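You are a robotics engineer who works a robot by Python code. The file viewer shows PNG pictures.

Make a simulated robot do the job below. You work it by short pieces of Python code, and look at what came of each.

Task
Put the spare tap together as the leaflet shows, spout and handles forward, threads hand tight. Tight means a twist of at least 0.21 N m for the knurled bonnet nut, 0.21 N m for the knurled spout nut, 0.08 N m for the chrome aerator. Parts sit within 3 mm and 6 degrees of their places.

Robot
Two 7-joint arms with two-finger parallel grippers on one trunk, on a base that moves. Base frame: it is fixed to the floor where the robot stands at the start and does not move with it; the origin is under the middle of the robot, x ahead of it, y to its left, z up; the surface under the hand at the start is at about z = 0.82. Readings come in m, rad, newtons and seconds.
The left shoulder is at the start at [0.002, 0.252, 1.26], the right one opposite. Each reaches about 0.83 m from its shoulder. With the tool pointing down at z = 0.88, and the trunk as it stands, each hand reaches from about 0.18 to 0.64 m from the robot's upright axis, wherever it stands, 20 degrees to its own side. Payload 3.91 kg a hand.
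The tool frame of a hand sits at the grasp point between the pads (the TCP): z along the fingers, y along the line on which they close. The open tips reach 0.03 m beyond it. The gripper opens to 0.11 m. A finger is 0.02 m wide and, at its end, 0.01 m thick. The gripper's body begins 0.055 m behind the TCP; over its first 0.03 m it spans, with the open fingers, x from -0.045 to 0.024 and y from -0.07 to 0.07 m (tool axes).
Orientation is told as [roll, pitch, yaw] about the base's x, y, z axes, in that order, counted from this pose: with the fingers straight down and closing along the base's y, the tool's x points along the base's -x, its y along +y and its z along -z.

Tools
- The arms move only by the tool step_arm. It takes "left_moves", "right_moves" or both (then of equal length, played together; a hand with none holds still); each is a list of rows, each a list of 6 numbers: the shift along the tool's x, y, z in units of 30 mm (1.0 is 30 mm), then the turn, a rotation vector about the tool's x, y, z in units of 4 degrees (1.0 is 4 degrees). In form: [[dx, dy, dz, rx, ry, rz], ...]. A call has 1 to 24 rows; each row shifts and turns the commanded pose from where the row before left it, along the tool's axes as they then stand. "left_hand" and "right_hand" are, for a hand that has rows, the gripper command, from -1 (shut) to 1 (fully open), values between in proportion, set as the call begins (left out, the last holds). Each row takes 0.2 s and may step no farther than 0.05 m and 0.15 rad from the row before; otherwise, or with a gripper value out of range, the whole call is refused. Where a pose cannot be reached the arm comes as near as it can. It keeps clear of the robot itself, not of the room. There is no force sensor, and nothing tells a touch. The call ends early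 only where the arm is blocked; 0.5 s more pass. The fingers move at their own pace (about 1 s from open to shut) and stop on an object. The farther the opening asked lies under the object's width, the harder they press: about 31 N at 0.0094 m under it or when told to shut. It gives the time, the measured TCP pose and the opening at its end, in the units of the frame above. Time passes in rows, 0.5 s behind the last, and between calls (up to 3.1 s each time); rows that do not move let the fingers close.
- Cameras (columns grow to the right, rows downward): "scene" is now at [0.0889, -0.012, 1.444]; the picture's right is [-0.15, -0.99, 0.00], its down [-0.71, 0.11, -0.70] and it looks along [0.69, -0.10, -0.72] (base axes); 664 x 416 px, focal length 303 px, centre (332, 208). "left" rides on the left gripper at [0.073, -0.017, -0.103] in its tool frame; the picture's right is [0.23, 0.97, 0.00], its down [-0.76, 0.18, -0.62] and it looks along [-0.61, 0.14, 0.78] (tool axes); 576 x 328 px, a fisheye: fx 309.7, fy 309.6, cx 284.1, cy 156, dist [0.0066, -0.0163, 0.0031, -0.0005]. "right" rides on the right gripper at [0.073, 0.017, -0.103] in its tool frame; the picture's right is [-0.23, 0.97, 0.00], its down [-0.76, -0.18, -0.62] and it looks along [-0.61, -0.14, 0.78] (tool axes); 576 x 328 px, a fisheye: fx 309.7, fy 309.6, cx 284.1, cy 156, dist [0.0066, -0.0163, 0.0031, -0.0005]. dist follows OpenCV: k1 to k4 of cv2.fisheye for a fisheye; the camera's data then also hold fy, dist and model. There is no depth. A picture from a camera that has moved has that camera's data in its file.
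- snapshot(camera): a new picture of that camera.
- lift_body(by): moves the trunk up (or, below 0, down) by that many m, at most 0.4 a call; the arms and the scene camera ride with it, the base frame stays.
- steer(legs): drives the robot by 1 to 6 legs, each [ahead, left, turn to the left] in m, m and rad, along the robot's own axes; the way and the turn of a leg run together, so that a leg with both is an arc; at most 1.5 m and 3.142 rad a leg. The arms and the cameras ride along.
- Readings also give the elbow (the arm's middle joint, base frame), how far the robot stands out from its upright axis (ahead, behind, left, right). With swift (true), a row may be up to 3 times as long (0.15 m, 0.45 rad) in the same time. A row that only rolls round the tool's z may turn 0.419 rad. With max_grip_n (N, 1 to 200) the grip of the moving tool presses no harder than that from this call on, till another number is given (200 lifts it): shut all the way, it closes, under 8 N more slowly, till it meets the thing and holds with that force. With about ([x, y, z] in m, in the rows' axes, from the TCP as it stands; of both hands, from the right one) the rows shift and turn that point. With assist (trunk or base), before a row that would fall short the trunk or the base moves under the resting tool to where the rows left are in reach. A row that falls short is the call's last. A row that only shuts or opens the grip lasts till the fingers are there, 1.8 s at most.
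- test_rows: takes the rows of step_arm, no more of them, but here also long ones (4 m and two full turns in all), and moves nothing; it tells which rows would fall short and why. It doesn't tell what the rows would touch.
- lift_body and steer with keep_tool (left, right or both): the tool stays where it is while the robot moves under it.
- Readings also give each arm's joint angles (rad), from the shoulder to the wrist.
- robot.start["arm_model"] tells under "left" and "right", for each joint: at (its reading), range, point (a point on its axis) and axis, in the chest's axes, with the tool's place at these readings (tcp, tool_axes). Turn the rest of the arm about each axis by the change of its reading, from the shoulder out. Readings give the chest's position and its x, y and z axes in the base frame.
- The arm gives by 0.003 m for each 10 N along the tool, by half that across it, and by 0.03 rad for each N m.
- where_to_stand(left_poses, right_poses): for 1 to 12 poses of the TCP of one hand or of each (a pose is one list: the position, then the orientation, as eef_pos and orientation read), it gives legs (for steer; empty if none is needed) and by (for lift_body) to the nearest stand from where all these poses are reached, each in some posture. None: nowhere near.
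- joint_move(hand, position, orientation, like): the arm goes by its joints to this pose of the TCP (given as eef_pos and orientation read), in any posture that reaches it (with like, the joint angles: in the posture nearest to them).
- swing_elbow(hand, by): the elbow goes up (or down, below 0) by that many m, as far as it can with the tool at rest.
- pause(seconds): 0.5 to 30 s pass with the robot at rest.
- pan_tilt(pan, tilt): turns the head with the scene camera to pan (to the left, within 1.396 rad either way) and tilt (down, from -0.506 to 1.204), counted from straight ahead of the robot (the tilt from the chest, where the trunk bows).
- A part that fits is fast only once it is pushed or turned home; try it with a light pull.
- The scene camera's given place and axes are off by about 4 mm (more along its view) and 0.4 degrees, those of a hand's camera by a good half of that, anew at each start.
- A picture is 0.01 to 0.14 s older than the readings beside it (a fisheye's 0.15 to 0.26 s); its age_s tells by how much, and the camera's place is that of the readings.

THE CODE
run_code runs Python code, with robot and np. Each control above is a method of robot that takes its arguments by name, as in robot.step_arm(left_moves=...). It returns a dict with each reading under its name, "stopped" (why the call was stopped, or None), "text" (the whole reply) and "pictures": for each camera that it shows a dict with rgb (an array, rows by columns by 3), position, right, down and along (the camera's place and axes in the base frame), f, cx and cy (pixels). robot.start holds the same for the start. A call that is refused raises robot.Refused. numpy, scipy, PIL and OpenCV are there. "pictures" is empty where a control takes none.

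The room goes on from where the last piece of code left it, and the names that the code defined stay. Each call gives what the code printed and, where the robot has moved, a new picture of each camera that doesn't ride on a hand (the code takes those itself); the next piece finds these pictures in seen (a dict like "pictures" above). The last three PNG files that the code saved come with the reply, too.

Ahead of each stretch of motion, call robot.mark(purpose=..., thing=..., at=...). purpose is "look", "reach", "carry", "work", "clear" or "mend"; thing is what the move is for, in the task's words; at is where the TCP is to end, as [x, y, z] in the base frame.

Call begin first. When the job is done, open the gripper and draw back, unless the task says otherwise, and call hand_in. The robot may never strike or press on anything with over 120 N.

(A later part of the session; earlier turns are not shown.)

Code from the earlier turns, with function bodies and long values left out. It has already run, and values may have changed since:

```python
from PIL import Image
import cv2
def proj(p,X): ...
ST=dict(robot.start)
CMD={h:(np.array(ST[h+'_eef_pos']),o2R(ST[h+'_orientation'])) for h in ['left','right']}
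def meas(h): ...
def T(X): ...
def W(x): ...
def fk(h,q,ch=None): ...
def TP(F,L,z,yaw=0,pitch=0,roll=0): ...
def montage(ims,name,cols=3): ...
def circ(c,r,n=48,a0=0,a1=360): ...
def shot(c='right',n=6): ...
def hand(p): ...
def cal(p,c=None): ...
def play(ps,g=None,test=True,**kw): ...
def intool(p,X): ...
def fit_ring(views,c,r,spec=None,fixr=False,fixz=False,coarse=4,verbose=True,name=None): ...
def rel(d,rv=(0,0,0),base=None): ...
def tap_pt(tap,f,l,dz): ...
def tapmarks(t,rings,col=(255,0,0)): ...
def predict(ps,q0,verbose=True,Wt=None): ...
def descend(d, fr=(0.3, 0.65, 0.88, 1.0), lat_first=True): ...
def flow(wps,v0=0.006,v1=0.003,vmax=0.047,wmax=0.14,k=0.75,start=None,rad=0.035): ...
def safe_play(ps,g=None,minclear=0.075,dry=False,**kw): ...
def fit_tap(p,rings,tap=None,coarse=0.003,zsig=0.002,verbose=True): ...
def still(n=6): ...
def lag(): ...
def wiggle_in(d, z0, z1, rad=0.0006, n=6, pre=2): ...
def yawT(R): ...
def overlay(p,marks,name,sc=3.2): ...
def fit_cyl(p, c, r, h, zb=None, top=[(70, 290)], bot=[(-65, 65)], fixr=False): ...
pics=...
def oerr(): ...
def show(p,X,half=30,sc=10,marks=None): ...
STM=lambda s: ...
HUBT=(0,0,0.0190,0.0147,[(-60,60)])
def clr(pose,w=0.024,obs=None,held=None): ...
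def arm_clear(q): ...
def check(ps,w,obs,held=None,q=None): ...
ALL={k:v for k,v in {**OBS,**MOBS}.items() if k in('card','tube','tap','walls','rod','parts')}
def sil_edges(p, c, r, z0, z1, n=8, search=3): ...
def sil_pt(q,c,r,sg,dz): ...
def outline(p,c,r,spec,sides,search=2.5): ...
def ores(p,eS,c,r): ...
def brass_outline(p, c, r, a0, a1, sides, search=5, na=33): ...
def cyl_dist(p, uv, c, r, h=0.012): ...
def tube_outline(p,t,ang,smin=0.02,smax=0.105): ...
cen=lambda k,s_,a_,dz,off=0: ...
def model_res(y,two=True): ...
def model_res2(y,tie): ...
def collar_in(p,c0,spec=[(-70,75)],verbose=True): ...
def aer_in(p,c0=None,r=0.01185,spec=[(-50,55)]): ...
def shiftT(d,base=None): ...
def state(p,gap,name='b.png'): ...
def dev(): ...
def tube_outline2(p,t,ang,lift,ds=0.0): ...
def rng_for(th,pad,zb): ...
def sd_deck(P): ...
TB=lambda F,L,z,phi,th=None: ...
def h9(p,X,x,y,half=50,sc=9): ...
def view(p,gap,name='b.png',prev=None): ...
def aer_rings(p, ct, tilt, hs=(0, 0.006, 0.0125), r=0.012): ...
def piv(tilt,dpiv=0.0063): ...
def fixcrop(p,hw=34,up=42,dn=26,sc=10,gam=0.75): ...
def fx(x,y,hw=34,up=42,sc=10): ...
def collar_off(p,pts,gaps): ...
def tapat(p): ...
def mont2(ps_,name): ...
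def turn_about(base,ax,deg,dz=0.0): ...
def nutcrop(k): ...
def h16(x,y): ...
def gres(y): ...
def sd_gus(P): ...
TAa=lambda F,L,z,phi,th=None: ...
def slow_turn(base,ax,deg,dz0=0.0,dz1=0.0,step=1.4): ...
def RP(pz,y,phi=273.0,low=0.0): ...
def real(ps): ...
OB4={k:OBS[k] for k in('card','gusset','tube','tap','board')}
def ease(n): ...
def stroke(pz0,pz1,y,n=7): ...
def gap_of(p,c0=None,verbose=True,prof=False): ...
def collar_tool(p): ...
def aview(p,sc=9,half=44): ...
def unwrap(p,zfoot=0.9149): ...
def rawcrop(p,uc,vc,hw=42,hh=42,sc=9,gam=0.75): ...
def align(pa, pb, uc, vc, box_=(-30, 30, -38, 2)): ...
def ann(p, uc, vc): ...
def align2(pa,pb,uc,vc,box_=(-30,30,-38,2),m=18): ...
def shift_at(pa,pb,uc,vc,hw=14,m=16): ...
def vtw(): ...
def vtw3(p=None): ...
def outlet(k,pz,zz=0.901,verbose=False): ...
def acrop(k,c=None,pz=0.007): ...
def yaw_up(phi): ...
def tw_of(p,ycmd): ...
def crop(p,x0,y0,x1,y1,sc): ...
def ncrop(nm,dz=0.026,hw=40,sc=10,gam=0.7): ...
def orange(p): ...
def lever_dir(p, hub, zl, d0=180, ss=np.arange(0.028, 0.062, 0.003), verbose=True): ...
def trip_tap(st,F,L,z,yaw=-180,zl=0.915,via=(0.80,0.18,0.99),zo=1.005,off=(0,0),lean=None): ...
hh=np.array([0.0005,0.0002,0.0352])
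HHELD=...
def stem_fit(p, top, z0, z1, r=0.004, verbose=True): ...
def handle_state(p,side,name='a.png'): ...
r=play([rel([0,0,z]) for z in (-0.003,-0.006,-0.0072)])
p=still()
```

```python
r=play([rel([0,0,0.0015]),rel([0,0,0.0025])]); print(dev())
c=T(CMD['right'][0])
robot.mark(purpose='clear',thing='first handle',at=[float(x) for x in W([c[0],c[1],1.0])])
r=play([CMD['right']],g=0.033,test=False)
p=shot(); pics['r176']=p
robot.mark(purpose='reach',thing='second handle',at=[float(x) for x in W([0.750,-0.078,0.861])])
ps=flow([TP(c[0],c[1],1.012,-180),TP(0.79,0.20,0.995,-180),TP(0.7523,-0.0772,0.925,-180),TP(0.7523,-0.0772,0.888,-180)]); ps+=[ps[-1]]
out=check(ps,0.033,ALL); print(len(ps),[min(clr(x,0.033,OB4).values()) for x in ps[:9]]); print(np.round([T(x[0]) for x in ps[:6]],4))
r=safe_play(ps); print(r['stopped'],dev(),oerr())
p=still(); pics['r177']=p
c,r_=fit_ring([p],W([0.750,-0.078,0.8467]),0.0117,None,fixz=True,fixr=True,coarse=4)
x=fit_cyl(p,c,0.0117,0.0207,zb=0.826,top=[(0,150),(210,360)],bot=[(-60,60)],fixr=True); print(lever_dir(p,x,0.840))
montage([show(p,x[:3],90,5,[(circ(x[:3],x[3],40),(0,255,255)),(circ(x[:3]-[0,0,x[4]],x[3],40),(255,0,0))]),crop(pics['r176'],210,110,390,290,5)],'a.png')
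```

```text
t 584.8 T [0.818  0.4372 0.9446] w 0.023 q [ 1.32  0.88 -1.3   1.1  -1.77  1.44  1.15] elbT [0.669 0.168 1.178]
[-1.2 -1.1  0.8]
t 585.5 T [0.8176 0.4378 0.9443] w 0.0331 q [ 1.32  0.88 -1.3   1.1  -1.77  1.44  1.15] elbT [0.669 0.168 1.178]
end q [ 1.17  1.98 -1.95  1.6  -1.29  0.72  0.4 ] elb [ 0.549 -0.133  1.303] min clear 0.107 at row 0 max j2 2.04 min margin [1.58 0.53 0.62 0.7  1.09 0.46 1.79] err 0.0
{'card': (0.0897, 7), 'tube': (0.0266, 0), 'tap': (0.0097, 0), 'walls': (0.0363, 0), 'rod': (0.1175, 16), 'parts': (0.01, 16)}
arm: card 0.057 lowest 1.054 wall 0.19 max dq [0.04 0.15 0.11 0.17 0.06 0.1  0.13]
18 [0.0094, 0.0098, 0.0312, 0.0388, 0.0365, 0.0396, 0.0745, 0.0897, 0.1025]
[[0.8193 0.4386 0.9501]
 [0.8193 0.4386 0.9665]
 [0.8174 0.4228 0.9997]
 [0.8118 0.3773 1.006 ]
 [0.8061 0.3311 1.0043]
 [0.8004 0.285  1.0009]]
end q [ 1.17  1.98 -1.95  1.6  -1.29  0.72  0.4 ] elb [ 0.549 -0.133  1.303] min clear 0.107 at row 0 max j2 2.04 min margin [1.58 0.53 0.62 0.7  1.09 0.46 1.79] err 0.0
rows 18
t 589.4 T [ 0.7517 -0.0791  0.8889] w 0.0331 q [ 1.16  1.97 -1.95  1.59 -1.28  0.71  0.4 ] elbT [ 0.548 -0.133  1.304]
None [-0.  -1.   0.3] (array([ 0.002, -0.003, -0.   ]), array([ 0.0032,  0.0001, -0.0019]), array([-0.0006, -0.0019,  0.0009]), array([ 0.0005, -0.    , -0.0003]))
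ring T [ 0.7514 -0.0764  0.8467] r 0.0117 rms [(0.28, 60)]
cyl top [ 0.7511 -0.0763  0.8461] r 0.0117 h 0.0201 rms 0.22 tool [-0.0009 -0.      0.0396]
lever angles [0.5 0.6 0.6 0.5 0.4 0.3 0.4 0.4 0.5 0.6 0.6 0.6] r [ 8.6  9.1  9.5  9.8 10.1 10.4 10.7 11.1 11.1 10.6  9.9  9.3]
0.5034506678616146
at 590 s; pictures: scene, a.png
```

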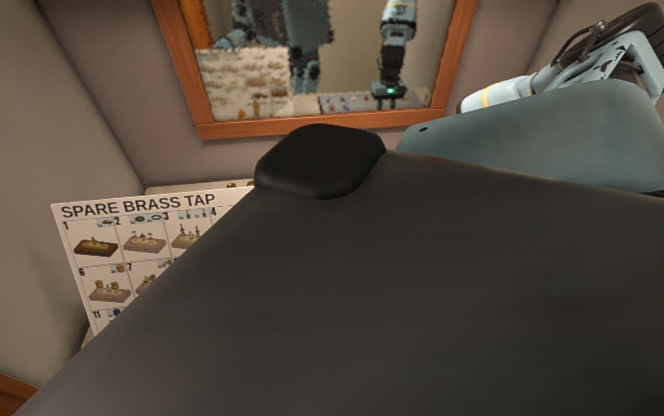

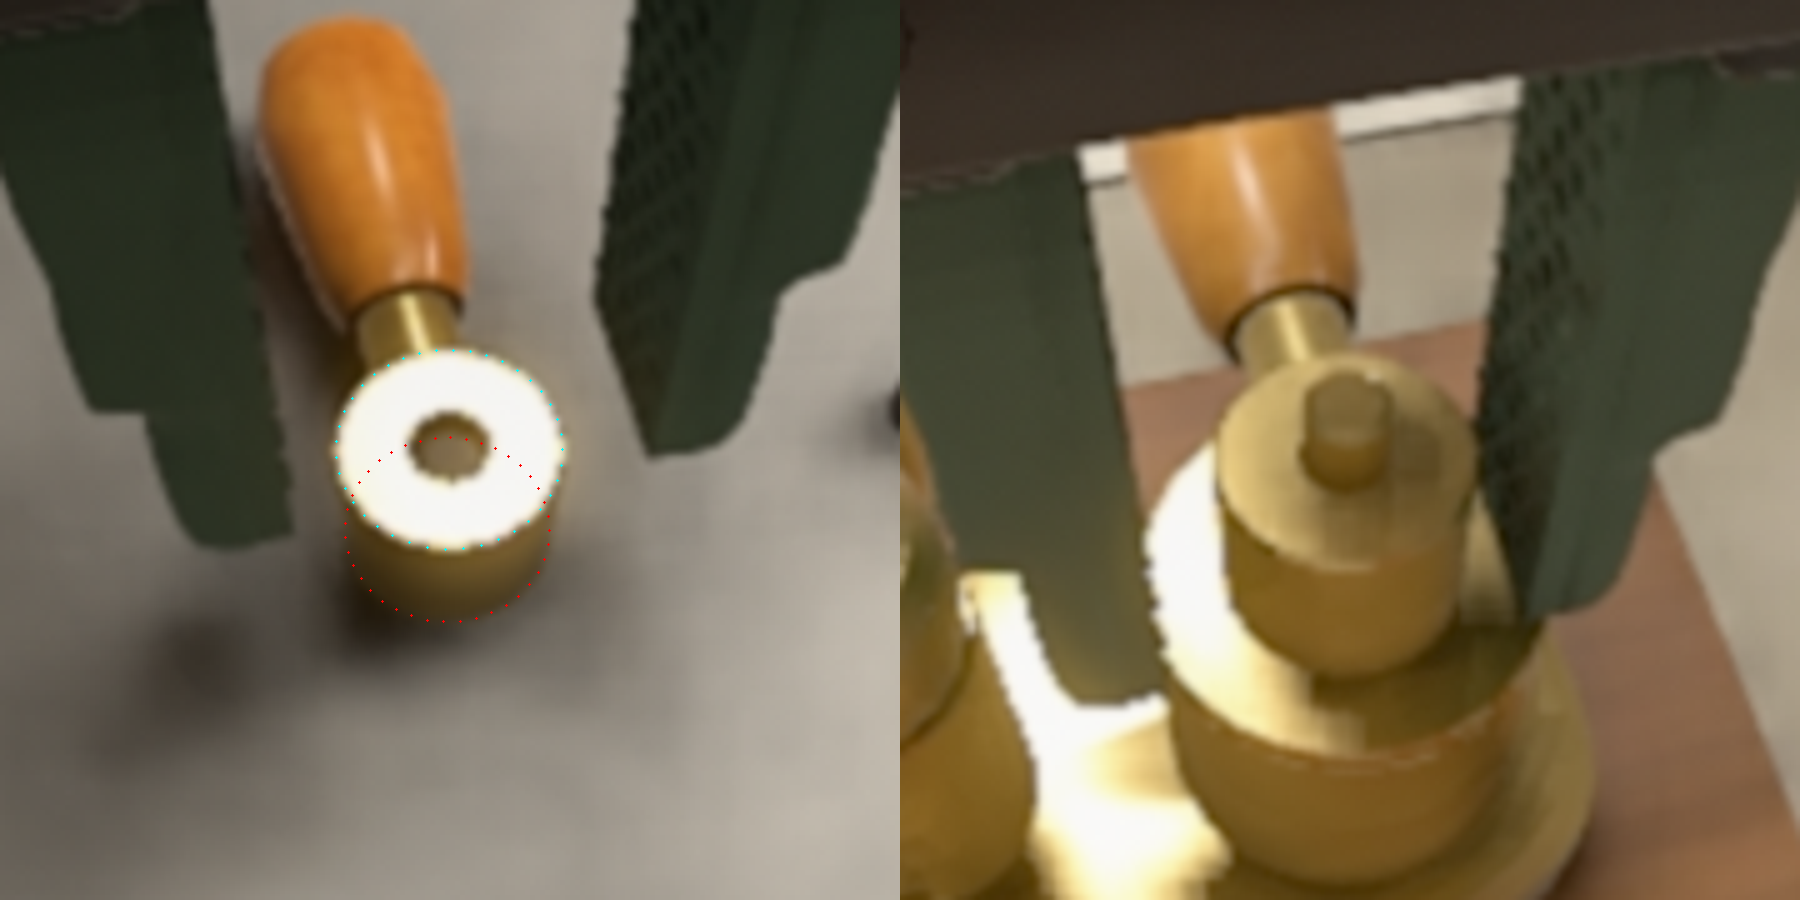

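```python
r=play(descend([-0.0012,0.0,0.0258])); print(r['stopped'],dev(),lag())
r=play([CMD['right']]*2,g=0.0,test=False,max_grip_n=200); print(r['stopped'],dev())
p=shot(); pics['r178']=p
t_,Rr=hand(p)
def hub_in_hand(p,z0=0.0145):
    t_,Rr=hand(p); out=[]
    c,r_=fit_ring([p],t_+Rr@[0,0,z0],0.0117,[(0,150),(210,360)],fixr=True,fixz=True,coarse=4,verbose=False)
    for zt in (z0-0.002,z0,z0+0.002):
        o=np.array(cal(p)['position']); c2=o+(c-o)*((t_+Rr@[0,0,zt])[2]-o[2])/(c[2]-o[2])
        fit_ring([p],c2,0.0117,[(0,150),(210,360)],fixz=True,coarse=0); print('   ',zt,intool(p,c2))
    return c
print('first'); hub_in_hand(pics['r170']); print('second'); c=hub_in_hand(p)
print(align2(pics['r170'],p,575-295,327-208,(-22,22,-14,30),8))
Image.fromarray(np.hstack([crop(pics[k],240,125,355,270,7) for k in ('r170','r178')])).save('a.png')
```

```text
t 591.1 T [ 0.7487 -0.077   0.8626] w 0.0331 q [ 1.16  1.92 -2.02  1.55 -1.25  0.64  0.39] elbT [ 0.561 -0.123  1.293]
None [-1.6  0.   0.2] 0.00021541819900428028
t 591.8 T [ 0.7488 -0.077   0.8626] w 0.023 q [ 1.16  1.92 -2.02  1.55 -1.25  0.64  0.39] elbT [ 0.561 -0.123  1.293]
None [-1.7 -0.3  0.1]
first
ring T [ 0.7517 -0.0177  0.8487] r 0.01138 rms [(0.38, 48)]
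    0.0125 [0.0016 0.0005 0.0125]
ring T [ 0.7505 -0.0174  0.8467] r 0.01157 rms [(0.42, 49)]
    0.0145 [0.0004 0.0002 0.0145]
ring T [ 0.7493 -0.0171  0.8447] r 0.01177 rms [(0.42, 49)]
    0.0165 [-0.0008 -0.0001  0.0165]
second
ring T [ 0.7517 -0.0765  0.8494] r 0.01127 rms [(0.46, 42)]
    0.0125 [0.0019 0.0005 0.0125]
ring T [ 0.7505 -0.0762  0.8474] r 0.01147 rms [(0.46, 42)]
    0.0145 [0.0007 0.0002 0.0145]
ring T [ 0.7493 -0.0758  0.8454] r 0.01165 rms [(0.49, 43)]
    0.0165 [-0.0005 -0.0001  0.0165]
(np.float64(0.3321782052516937), np.float64(-0.649434894323349))
at 592 s; pictures: scene, a.png
```

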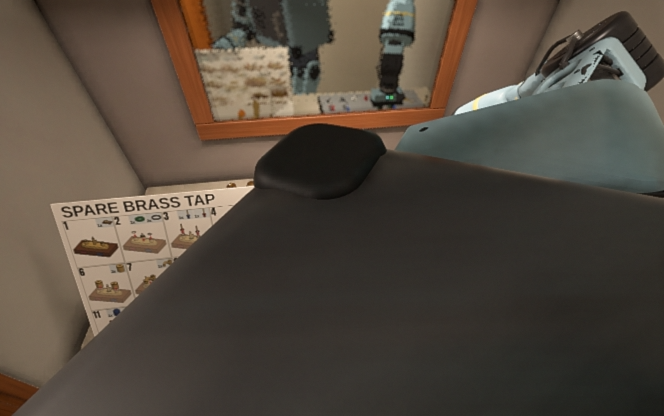

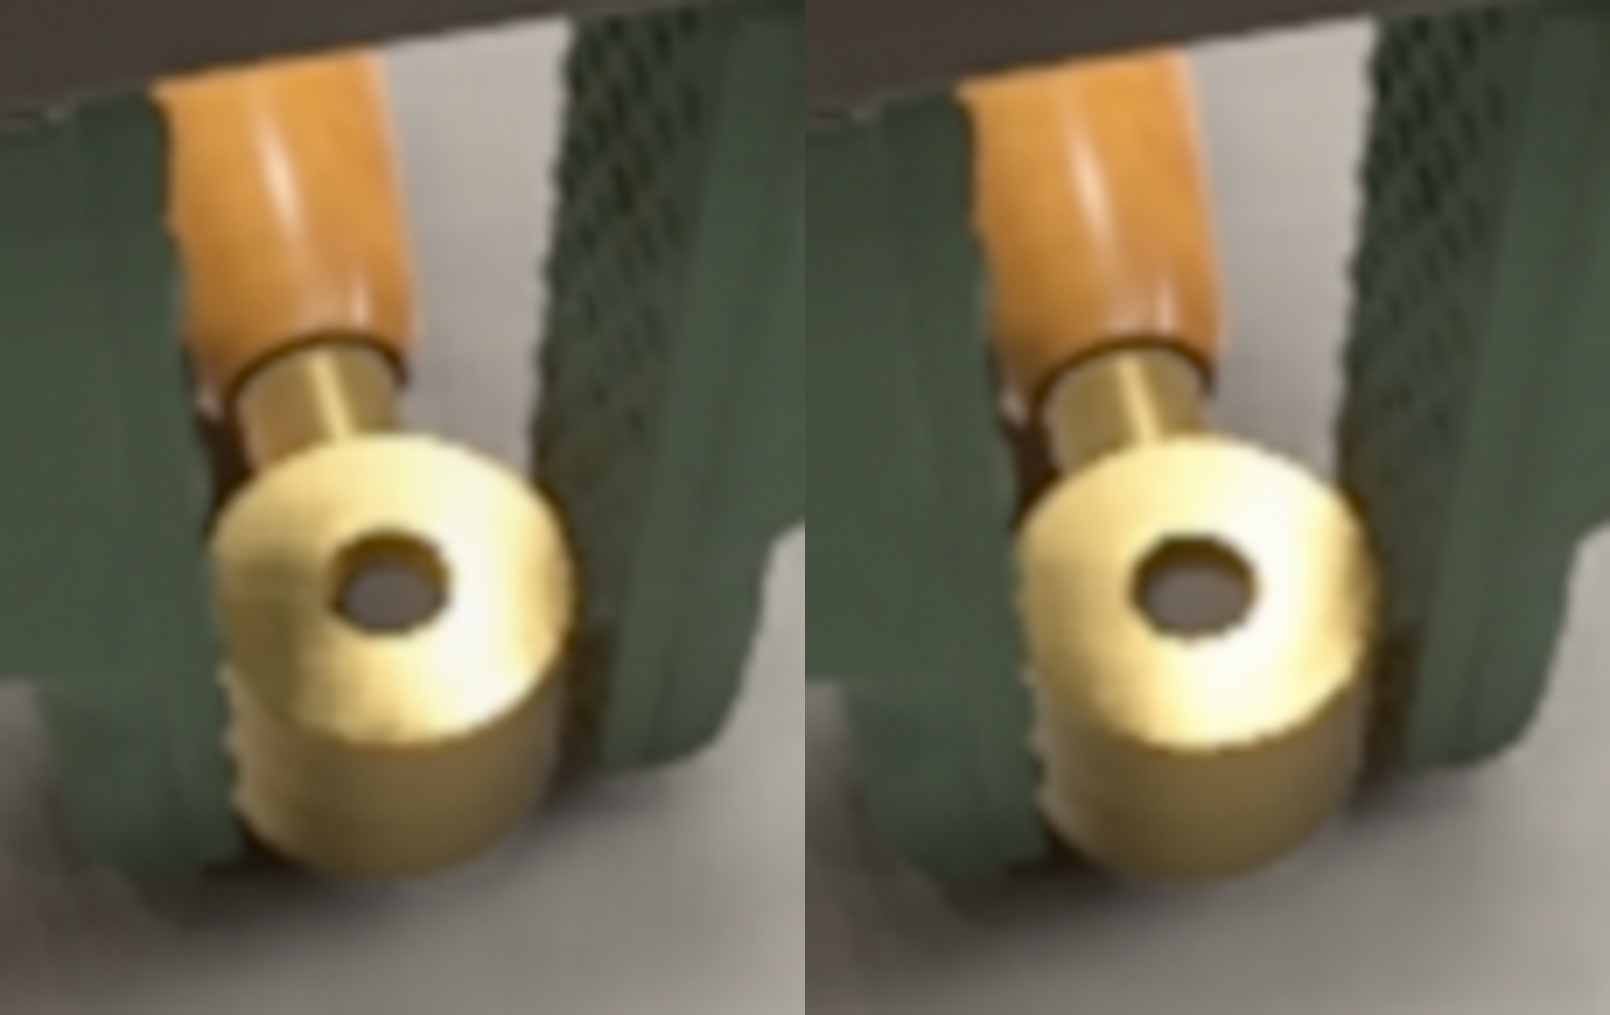

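```python
hh=np.array([0.0005,0.0002,0.0357])
ps=trip_tap(CMD['right'],0.8198,0.3370,0.9825,off=hh,via=(0.80,0.16,0.998),zo=1.012,zl=0.93); ps+=[ps[-1]]
out=check(ps,0.023,ALL,HHELD); print(np.round([T(x[0]) for x in ps[:4]],4))
robot.mark(purpose='carry',thing='second handle',at=[float(x) for x in W([0.8177,0.3368,0.944])])
r=safe_play(ps); print(r['stopped'],dev(),oerr())
p=still(); pics['r179']=p
RGR=[(0,-0.051,0.0145,0.021,[(-120,120)]),(0,0.051,0.0432,0.0037,[(0,360)]),(0,0.051,0.0145,0.021,[(-100,100)]),HUBT]
t1=fit_tap(p,RGR,dict(c=W([0.8178,0.3876,0.8948]),yaw=0.0),coarse=0.003,zsig=0.00005)
S=tap_pt(t1,0,-0.051,0.0435); print(intool(p,S)); d=stem_fit(p,S,0.021,0.028); print(intool(p,S+d))
t_,Rr=hand(p); print(T(t_),T(meas('right')[0]),T(fk('right',ST['right_joint angles'])[0]))
overlay(p,tapmarks(t1,RGR+[STM(-1)])+[(circ(t_+Rr@[0.0005,0.0002,z],0.0117,36),(0,255,255)) for z in(0.015,0.0357)],'a.png')
mk=[(circ(S+d-[0,0,0.029],0.004,24),(255,0,0)),(circ(S-[0,0,0.029],0.021,48),(255,0,0))]
montage([show(p,S-[0,0,0.025],45,10,mk)],'b.png')
```

```text
end q [ 1.24  1.19 -1.22  1.42 -1.72  1.48  1.16] elb [0.671 0.069 1.206] min clear 0.152 at row 14 max j2 2.03 min margin [1.71 0.54 0.57 0.73 1.14 0.49 1.84] err 0.0
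{'card': (0.1037, 8), 'tube': (0.0378, 14), 'tap': (0.0103, 14), 'walls': (0.0363, 13), 'rod': (0.1147, 0), 'parts': (-0.0136, 0)}
arm: card 0.088 lowest 1.037 wall 0.189 max dq [0.04 0.13 0.13 0.09 0.06 0.1  0.12]
[[ 0.7511 -0.0772  0.8688]
 [ 0.7511 -0.0772  0.8847]
 [ 0.7535 -0.0654  0.919 ]
 [ 0.7614 -0.0272  0.942 ]]
end q [ 1.24  1.19 -1.22  1.42 -1.72  1.48  1.16] elb [0.671 0.069 1.206] min clear 0.152 at row 14 max j2 2.03 min margin [1.71 0.54 0.57 0.73 1.14 0.49 1.84] err 0.0
rows 16
t 595.1 T [0.8194 0.3342 0.9827] w 0.023 q [ 1.26  1.2  -1.25  1.42 -1.71  1.46  1.16] elbT [0.669 0.067 1.205]
None [-0.1 -2.3 -1. ] (array([-0.   , -0.003, -0.   ]), array([ 0.0035, -0.0003,  0.002 ]), array([ 0.0001, -0.003 ,  0.0002]), array([-0.0004, -0.0017, -0.0022]))
tap T [0.8169 0.3874 0.8948] yaw -0.01 rms [(0.79, 31), (0.43, 52), (0.69, 17), (0.49, 10)]
[-0.0018 -0.0008  0.0425]
pin side [0.   0.5  0.48 0.47 0.45 0.14] r [5.8  4.71 4.15 4.16 4.21 3.92]
[-0.0019 -0.0004  0.0425]
[0.8187 0.3354 0.9808] [0.8192 0.3342 0.9828] [0.8184 0.3358 0.9804]
at 596 s; pictures: scene, a.png, b.png
```

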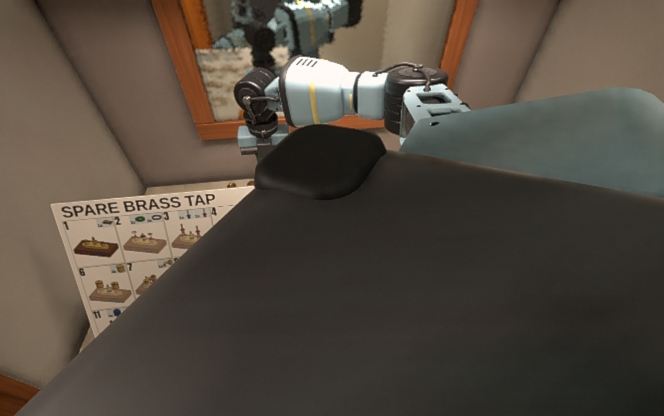

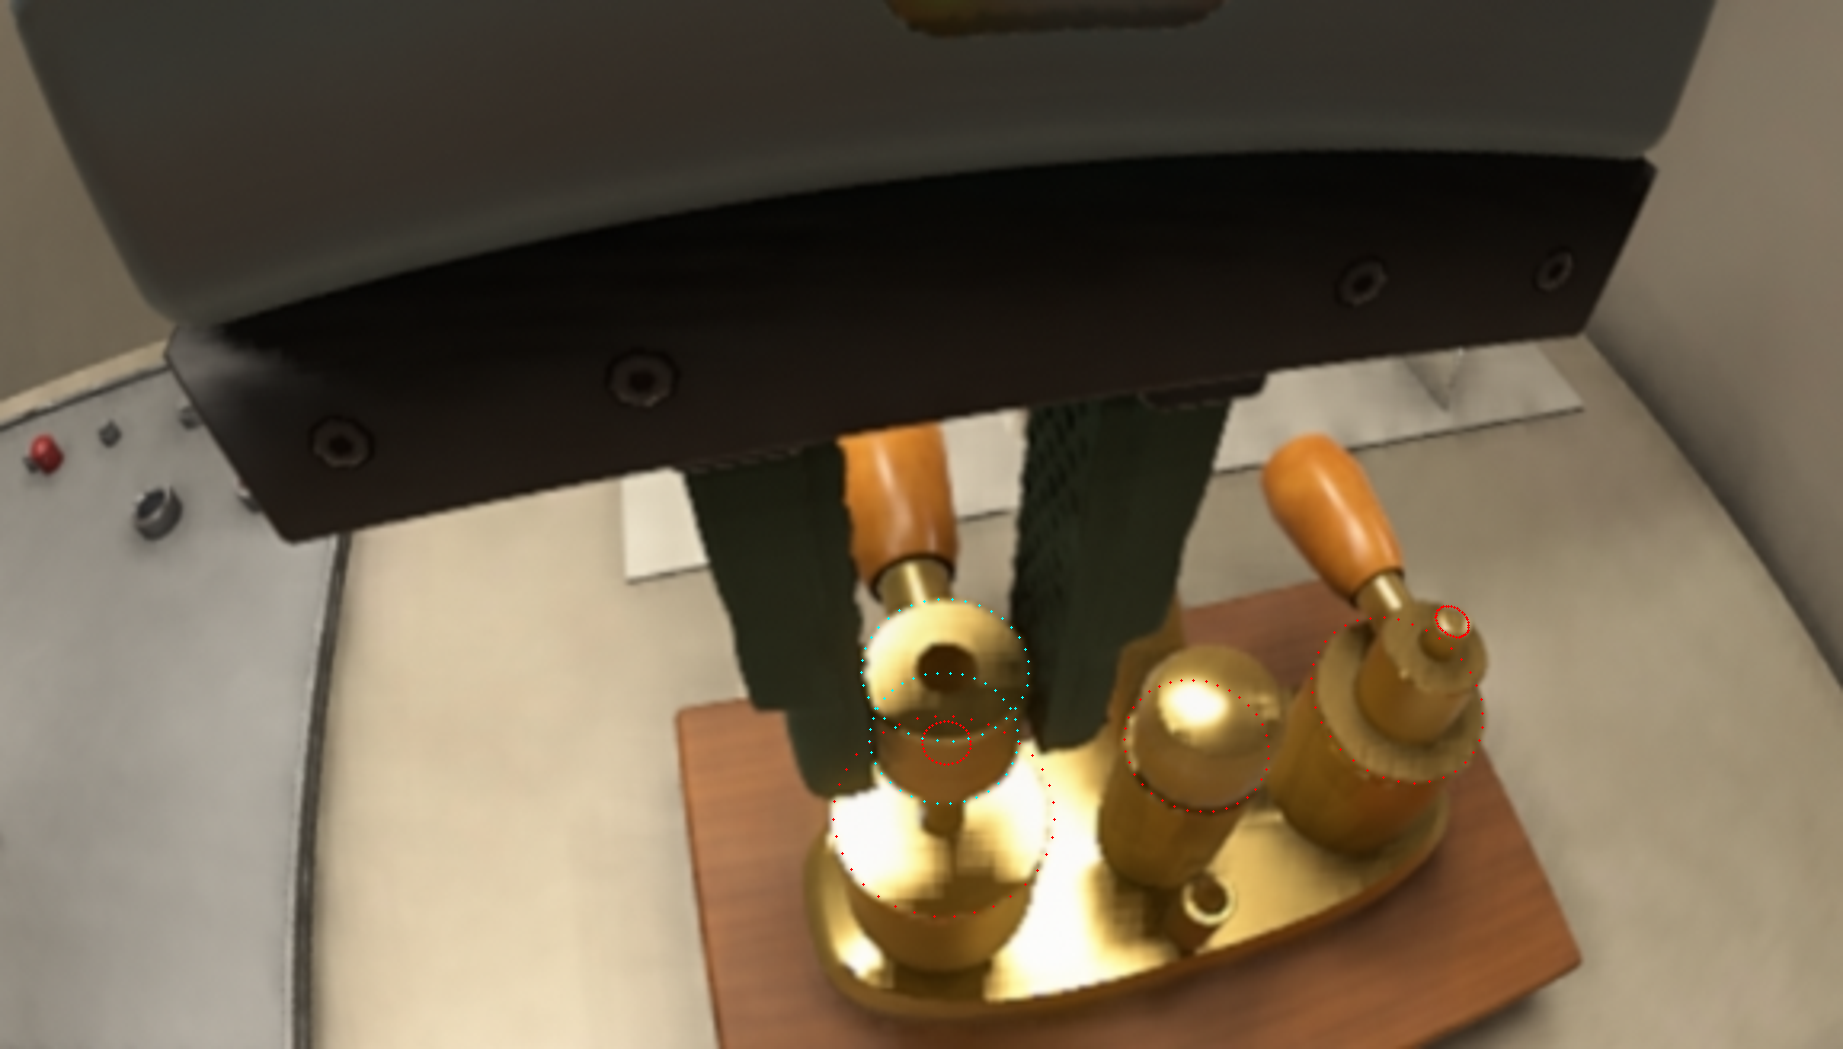

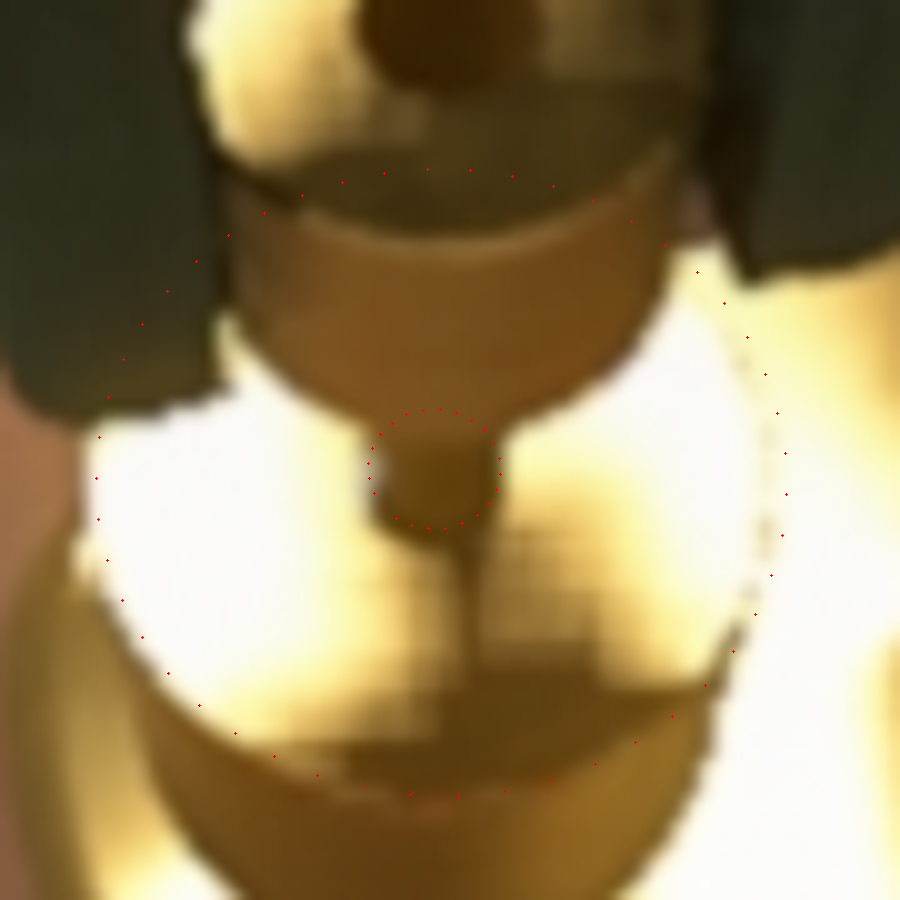

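```python
r=play(wiggle_in([-0.0021,-0.0005],0.0058,0.0118,rad=0.0006,n=6,pre=2)); print(r['stopped'],dev(),lag(),oerr())
p=shot(); pics['r180']=p
print(align2(pics['r178'],p,575-295,327-208,(-22,22,-14,30),8))
t1=fit_tap(p,RGR,dict(c=W([0.8178,0.3876,0.8948]),yaw=0.0),coarse=0.003,zsig=0.00005)
S=tap_pt(t1,0,-0.051,0.0435); print(intool(p,S))
if lag()<0.0012:
    r=play([rel([0,0,z]) for z in (0.003,0.009,0.015,0.020,0.023,0.025,0.0265)]); print(r['stopped'],dev(),lag(),oerr())
    p=still(); pics['r181']=p
    t1=handle_state(p,-1)
else:
    montage([show(p,S-[0,0,0.005],70,8)],'a.png')
```

```text
t 597.5 T [0.8186 0.3366 0.9703] w 0.023 q [ 1.24  1.2  -1.25  1.42 -1.71  1.44  1.16] elbT [0.67  0.067 1.205]
None [ 0.5 -1.2 -1. ] -0.0009777013977013693 (array([-0.   , -0.003, -0.   ]), array([ 0.0024, -0.0018,  0.0004]), array([ 0.0014, -0.0011, -0.0004]), array([-0.0004, -0.0013, -0.0016]))
(np.float64(0.27356281876564026), np.float64(0.13366541266441345))
tap T [0.819  0.3866 0.8942] yaw -0.23 rms [(0.43, 30), (0.98, 52), (0.61, 24), (0.7, 16)]
[0.0005 0.0013 0.0314]
t 599.2 T [0.8165 0.3358 0.9454] w 0.023 q [ 1.2   1.18 -1.26  1.39 -1.73  1.39  1.16] elbT [0.666 0.073 1.192]
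None [-0.4 -1.7  0.5] 0.0004935972919515308 (array([ 0.002, -0.   , -0.001]), array([0.0004, 0.0008, 0.0007]), array([-0.0007, -0.0019,  0.0012]), array([-0.0002, -0.0014, -0.0002]))
tap T [0.8181 0.3867 0.8949] yaw -0.1 rms [(0.31, 21), (0.64, 18), (0.69, 22)]
stem top in tool [-0.0001  0.0011  0.0054] lag 0.0005
at 600 s; pictures: scene, a.png
```

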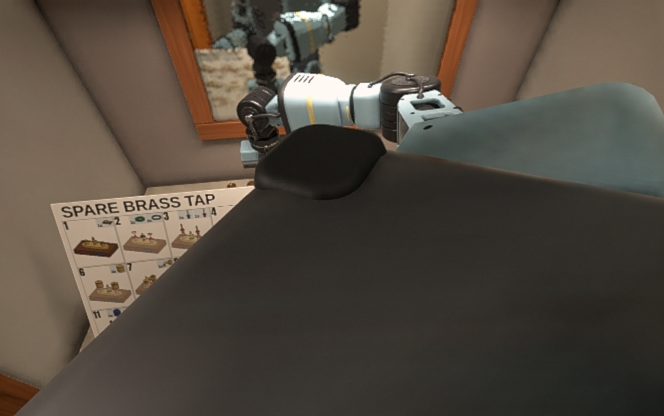

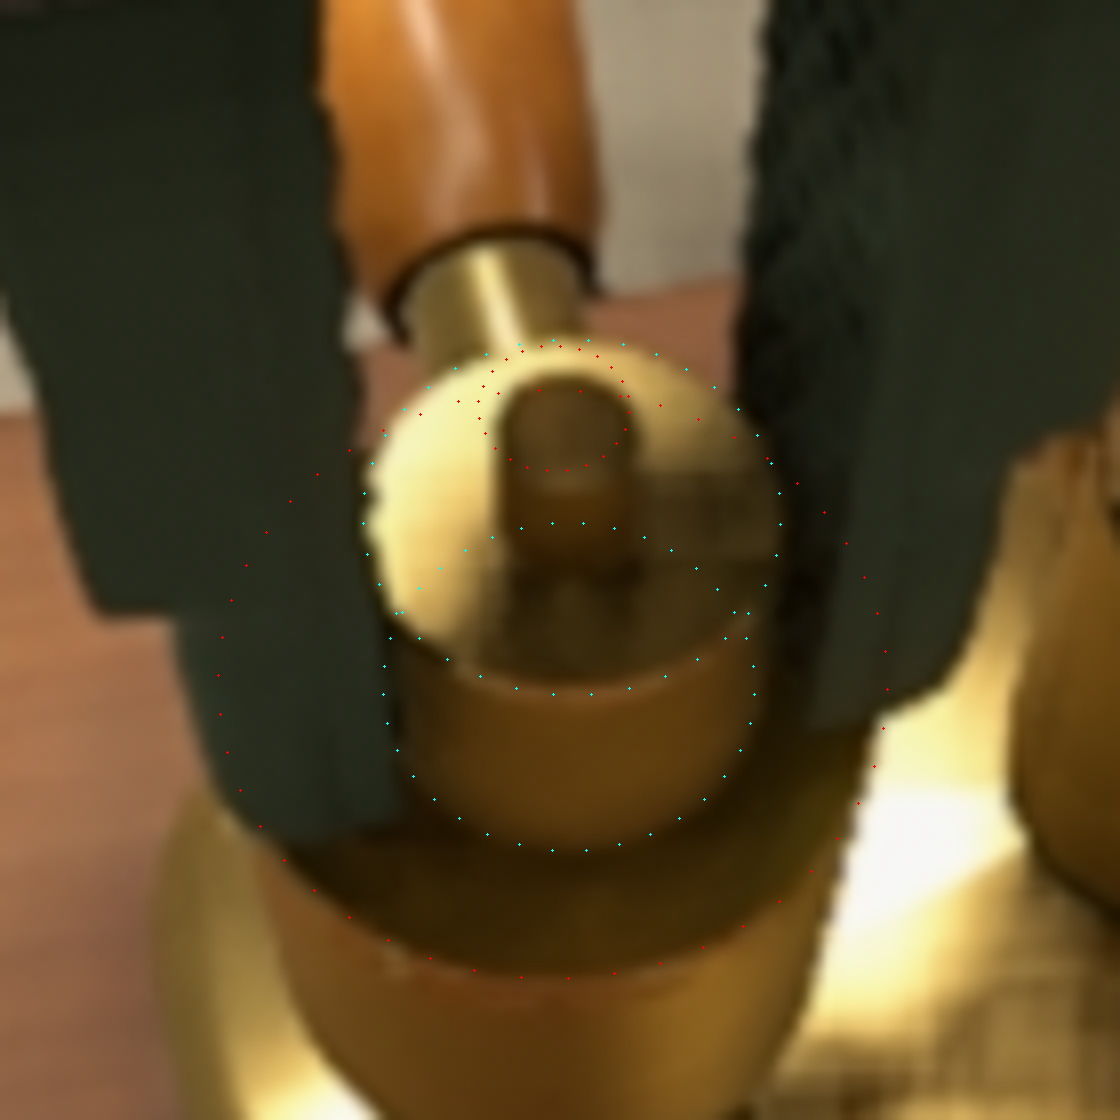

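```python
def views2(X,maxd=0.4):
    out=[]
    for k,p in pics.items():
        try: q=cal(p)
        except Exception: continue
        d=X-np.array(q['position']); u_,v_=proj(q,X)
        lim=165+(u_-60)*(-0.155)+70 if False else None
        if d@np.array(q['along'])>0 and 8<u_<568 and 8<v_<205 and np.linalg.norm(d)<maxd: out.append((round(float(np.linalg.norm(d)),3),k,int(u_),int(v_)))
    return sorted(out)
ims=[]
for nm,X in dict(red=W([0.536,-0.0635,0.833]),blue=W([0.642,-0.156,0.833]),knob=W([0.543,-0.165,0.837])).items():
    v=views2(X); print(nm,v[:8])
    for d,k,u_,v_ in v[:5]:
        a=show(pics[k],X,30,6); a=np.ascontiguousarray(a); cv2.putText(a,k,(5,25),0,0.8,(255,255,0),2); ims.append(a)
montage(ims,'a.png',5)
```

```text
red [(0.18, 'r42', 191, 175), (0.192, 'r41', 197, 158), (0.195, 'r19', 115, 154), (0.196, 'r31', 76, 39), (0.207, 'r18', 122, 134), (0.208, 'r48', 534, 111), (0.211, 'r8', 16, 99), (0.212, 'r7', 17, 102)]
blue [(0.172, 'r8', 228, 172), (0.173, 'r7', 228, 174), (0.174, 'r9', 230, 177), (0.195, 'r76', 483, 96), (0.21, 'r6', 242, 127), (0.223, 'r75', 454, 68), (0.247, 'r177', 414, 194), (0.252, 'r168', 493, 199)]
knob [(0.166, 'r48', 384, 154), (0.177, 'r47', 375, 133), (0.23, 'r52', 552, 55), (0.252, 'r41', 84, 191), (0.258, 'r6', 134, 173), (0.27, 'r19', 28, 188), (0.279, 'r18', 36, 170), (0.283, 'r30', 13, 84)]
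at 600 s; pictures: a.png
```

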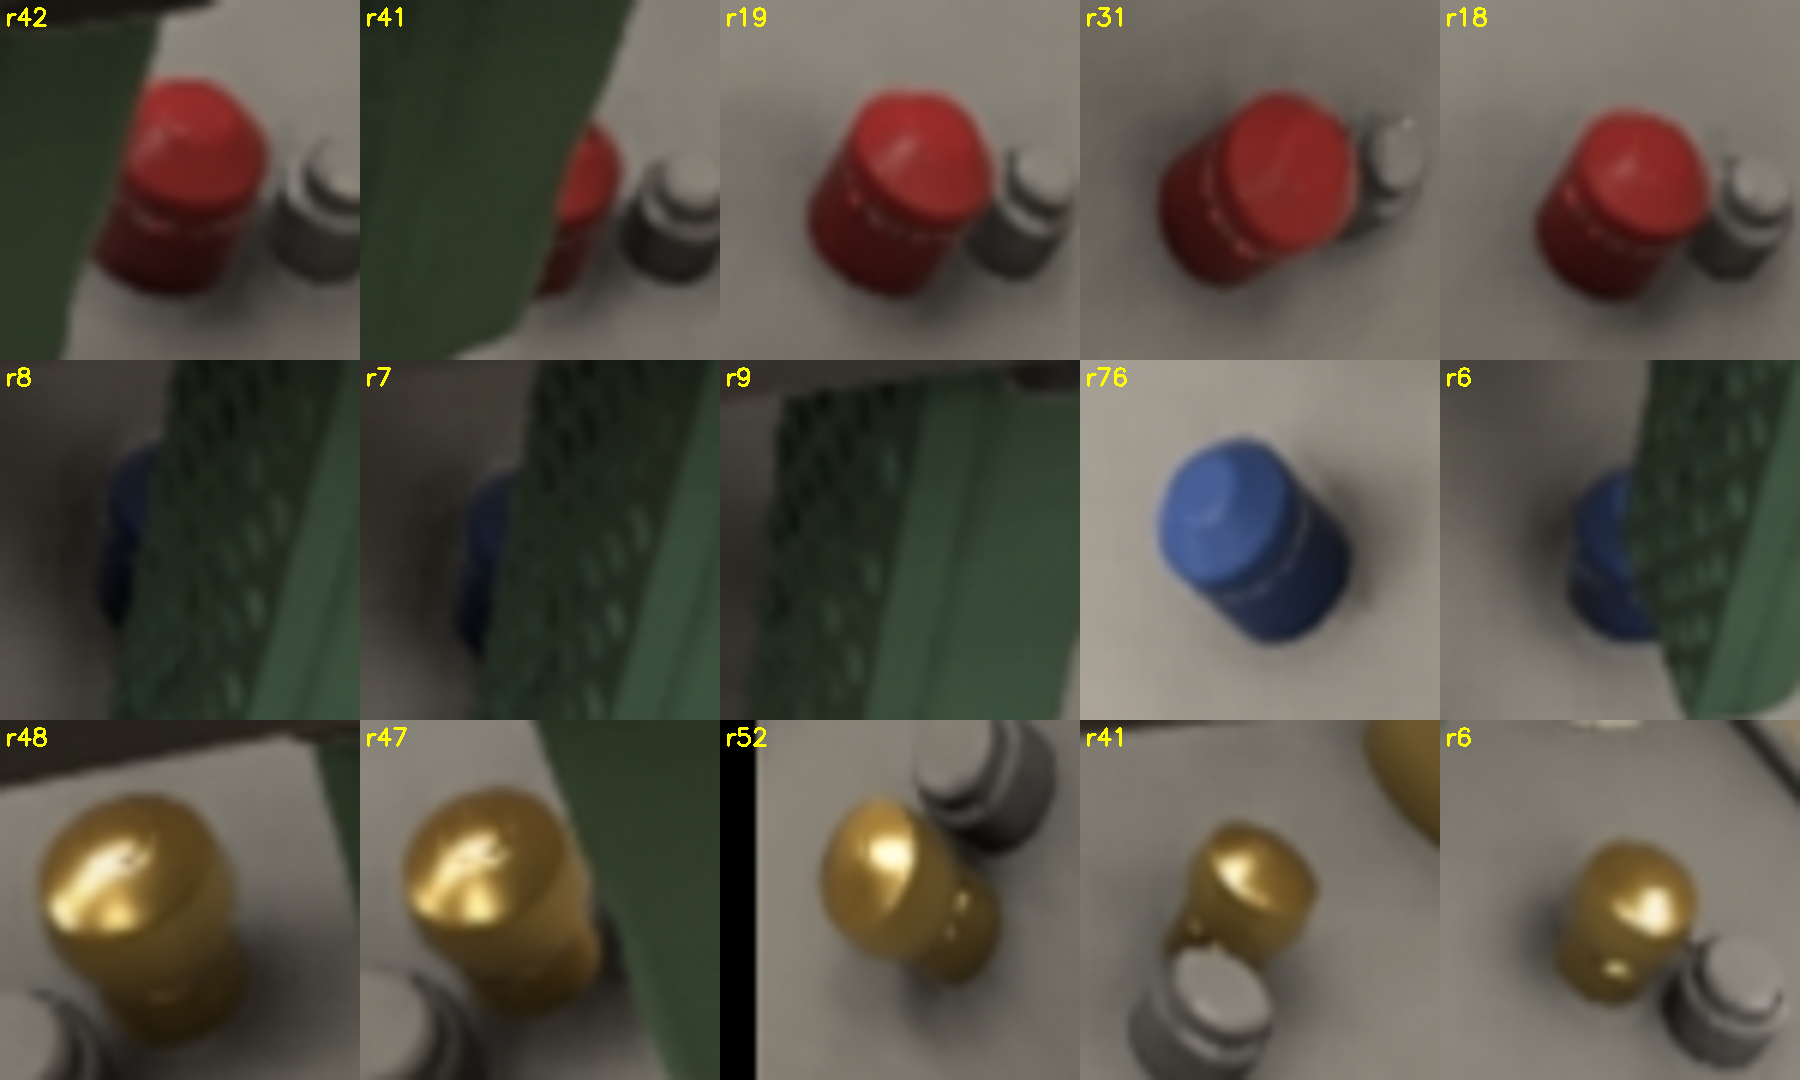

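```python
def cap_marks(b,r=0.0072,h=0.016,rt=0.004,ht=0.020):
    return [(circ(b,r,30),(255,255,0)),(circ(b+[0,0,h],r,30),(0,255,255)),(circ(b+[0,0,ht],rt,20),(0,255,0))]
ims=[]
for k,X in (('r19',W([0.536,-0.0635,0.826])),('r31',W([0.536,-0.0635,0.826])),('r18',W([0.536,-0.0635,0.826])),('r76',W([0.642,-0.156,0.826])),('r75',W([0.642,-0.156,0.826]))):
    p=pics[k]; c,r_=fit_ring([p],X,0.007,[(-70,70)],fixz=True,coarse=5,fixr=True)
    ims.append(show(p,c+[0,0,0.009],24,8,cap_marks(c,0.007)))
montage(ims,'a.png',5)
q0=np.array(ST['right_joint angles']); st=CMD['right']
def trip_mat(st,F,L,z,yaw,ze=1.012,via=(0.76,0.14,0.99),zo=None):
    c=T(st[0]); y0=yawT(st[1]); y0=y0+360*round((yaw-y0)/360)
    return flow([TP(c[0],c[1],ze,y0+0.08*(yaw-y0)),TP(*via,(y0+yaw)/2),TP(F,L,zo or z+0.04,yaw),TP(F,L,z,yaw)],start=st)
q=q0
for kind,a,kw in [('mat',(0.536,-0.0635,0.862,-108),{}),('tap',(0.8198,0.4384,0.962,-180),dict(via=(0.76,0.14,0.995),zo=1.015)),('mat',(0.642,-0.156,0.862,-180),{}),('tap',(0.8177,0.337,0.962,-180),dict(via=(0.77,0.13,0.995),zo=1.015)),('mat',(0.712,-0.2484,0.91,-180),{}),('tap',(0.845,0.388,0.96,-180),dict(via=(0.8,0.13,1.02),zo=1.05,zl=0.99)),('mat',(0.543,-0.165,0.865,-55),{}),('tap',(0.845,0.388,0.98,-180),dict(via=(0.77,0.13,1.0),zo=1.03))]:
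    ps=(trip_mat if kind=='mat' else trip_tap)(st,*a,**kw); print(kind,a,len(ps),end=': '); out=predict(ps,q); print('     arm',min(arm_clear(q_)[0] for q_,e in out),min(arm_clear(q_)[2] for q_,e in out),'hand-card',min(clr(x,0.024,{'c':OB4['card']})['c'] for x in ps)); q=out[-1][0]; st=ps[-1]
```

```text
ring T [ 0.5336 -0.0624  0.826 ] r 0.007 rms [(0.31, 23)]
ring T [ 0.5347 -0.0618  0.826 ] r 0.007 rms [(0.29, 23)]
ring T [ 0.5325 -0.0616  0.826 ] r 0.007 rms [(0.21, 23)]
ring T [ 0.6411 -0.1554  0.826 ] r 0.007 rms [(0.34, 23)]
ring T [ 0.6396 -0.1548  0.826 ] r 0.007 rms [(0.22, 23)]
mat (0.536, -0.0635, 0.862, -108) 17: end q [ 1.14  2.22 -2.33  2.22 -2.27  0.46  0.  ] elb [ 0.478 -0.169  1.336] min clear 0.136 at row 0 max j2 2.26 min margin [1.7  0.3  0.24 0.21 0.59 0.51 1.85] err 0.0
     arm 0.072 0.157 hand-card 0.0688
tap (0.8198, 0.4384, 0.962, -180) 19: end q [ 1.27  0.87 -1.14  1.1  -1.85  1.53  1.14] elb [0.665 0.172 1.173] min clear 0.102 at row 18 max j2 2.29 min margin [1.66 0.27 0.27 0.2  0.61 0.39 1.85] err 0.0
     arm 0.052 0.158 hand-card 0.0568
mat (0.642, -0.156, 0.862, -180) 19: end q [ 1.18  2.16 -2.24  1.74 -1.29  0.46  0.25] elb [ 0.495 -0.164  1.323] min clear 0.106 at row 0 max j2 2.22 min margin [1.67 0.35 0.32 0.52 1.01 0.4  1.78] err 0.0
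     arm 0.056 0.162 hand-card 0.0723
tap (0.8177, 0.337, 0.962, -180) 18: end q [ 1.07  1.16 -1.02  1.4  -1.8   1.5   1.15] elb [0.665 0.07  1.18 ] min clear 0.135 at row 17 max j2 2.25 min margin [1.8  0.31 0.34 0.54 1.06 0.45 1.84] err 0.0
     arm 0.071 0.162 hand-card 0.0857
mat (0.712, -0.2484, 0.91, -180) 19: end q [ 1.36  2.17 -2.18  1.28 -1.01  0.82 -0.22] elb [ 0.487 -0.173  1.297] min clear 0.138 at row 0 max j2 2.23 min margin [1.61 0.34 0.38 0.61 1.07 0.44 1.83] err 0.0
     arm 0.074 0.086 hand-card 0.0771
tap (0.845, 0.388, 0.96, -180) 21: end q [ 1.08  0.92 -0.83  1.12 -1.99  1.62  1.02] elb [0.66  0.141 1.149] min clear 0.104 at row 20 max j2 2.27 min margin [1.62 0.29 0.41 0.72 0.87 0.25 1.91] err 0.0
     arm 0.055 0.086 hand-card 0.1118
mat (0.543, -0.165, 0.865, -55) 21: end q [ 0.96  2.19 -2.38  1.96 -1.47  0.12 -1.76] elb [ 0.494 -0.154  1.36 ] min clear 0.107 at row 0 max j2 2.29 min margin [1.81 0.28 0.19 0.36 0.87 0.32 1.19] err 0.0
     arm 0.057 0.156 hand-card 0.0695
tap (0.845, 0.388, 0.98, -180) 22: end q [ 1.    0.85 -0.57  1.15 -2.16  1.75  0.97] elb [0.653 0.15  1.131] min clear 0.093 at row 21 max j2 2.32 min margin [1.53 0.24 0.2  0.36 0.7  0.17 1.17] err 0.0
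     arm 0.043 0.157 hand-card 0.0764
at 600 s; pictures: a.png
```

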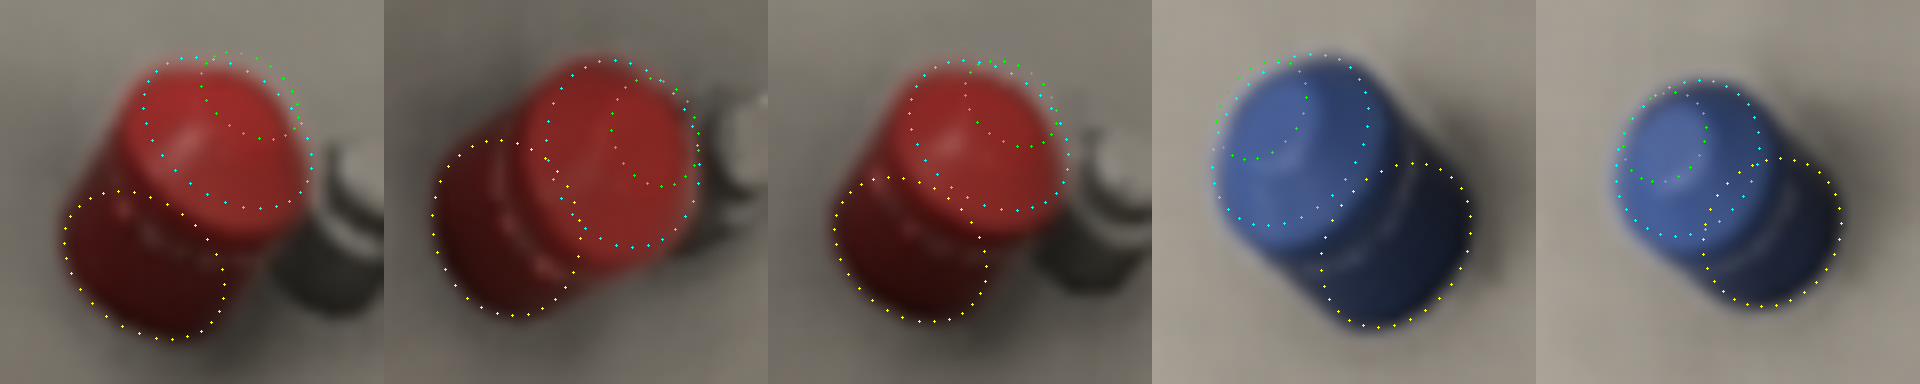

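```python
c=T(CMD['right'][0])
robot.mark(purpose='clear',thing='second handle',at=[float(x) for x in W([c[0],c[1],1.0])])
r=play([CMD['right']],g=0.032,test=False)
p=shot(); pics['r182']=p
robot.mark(purpose='reach',thing='red cap',at=[float(x) for x in W([0.5345,-0.0622,0.860])])
ps=flow([TP(c[0],c[1],1.012,-180),TP(0.76,0.14,0.99,-146),TP(0.5355,-0.0615,0.92,-108),TP(0.5355,-0.0615,0.884,-108)]); ps+=[ps[-1]]
out=check(ps,0.032,ALL); print(len(ps)); print(np.round([T(x[0]) for x in ps[:5]],4))
r=safe_play(ps); print(r['stopped'],dev(),oerr())
p=still(); pics['r183']=p
b,r_=fit_ring([p],W([0.5345,-0.0622,0.826]),0.0073,[(-70,70)],fixz=True,coarse=6,fixr=True)
montage([show(p,b+[0,0,0.009],60,7,cap_marks(b,0.0073,0.0135,0.004,0.017)),crop(pics['r182'],210,110,390,290,5)],'a.png'); print(intool(p,b))
```

```text
t 600.5 T [0.8168 0.338  0.9446] w 0.0321 q [ 1.2   1.17 -1.26  1.39 -1.73  1.39  1.16] elbT [0.669 0.071 1.197]
end q [ 1.1   2.28 -2.25  2.27 -2.18  0.49 -0.09] elb [ 0.463 -0.17   1.354] min clear 0.136 at row 0 max j2 2.33 min margin [1.7  0.24 0.31 0.18 0.68 0.51 1.84] err 0.0
{'card': (0.0668, 5), 'tube': (0.0258, 0), 'tap': (0.0093, 0), 'walls': (0.0384, 0), 'rod': (0.1881, 16), 'parts': (0.004, 16)}
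arm: card 0.071 lowest 1.06 wall 0.155 max dq [0.05 0.14 0.15 0.13 0.14 0.11 0.16]
18
[[0.8172 0.3377 0.9507]
 [0.8172 0.3377 0.9662]
 [0.8133 0.3242 0.9981]
 [0.8009 0.2815 1.004 ]
 [0.7883 0.2379 1.0009]]
end q [ 1.1   2.28 -2.25  2.27 -2.18  0.49 -0.09] elb [ 0.463 -0.17   1.354] min clear 0.136 at row 0 max j2 2.33 min margin [1.7  0.24 0.31 0.18 0.68 0.51 1.84] err 0.0
rows 18
t 604.3 T [ 0.5344 -0.0596  0.8838] w 0.0321 q [ 1.13  2.29 -2.26  2.27 -2.19  0.5  -0.09] elbT [ 0.459 -0.17   1.35 ]
None [-1.3  1.3 -0.6] (array([-0.001 , -0.001 , -0.0006]), array([-0.0023, -0.0013,  0.0014]), array([-0.0011,  0.0019, -0.0002]), array([-0.0015,  0.0006, -0.001 ]))
ring T [ 0.5354 -0.0615  0.826 ] r 0.0073 rms [(0.19, 23)]
[-0.0014  0.0015  0.0565]
at 605 s; pictures: scene, a.png
```

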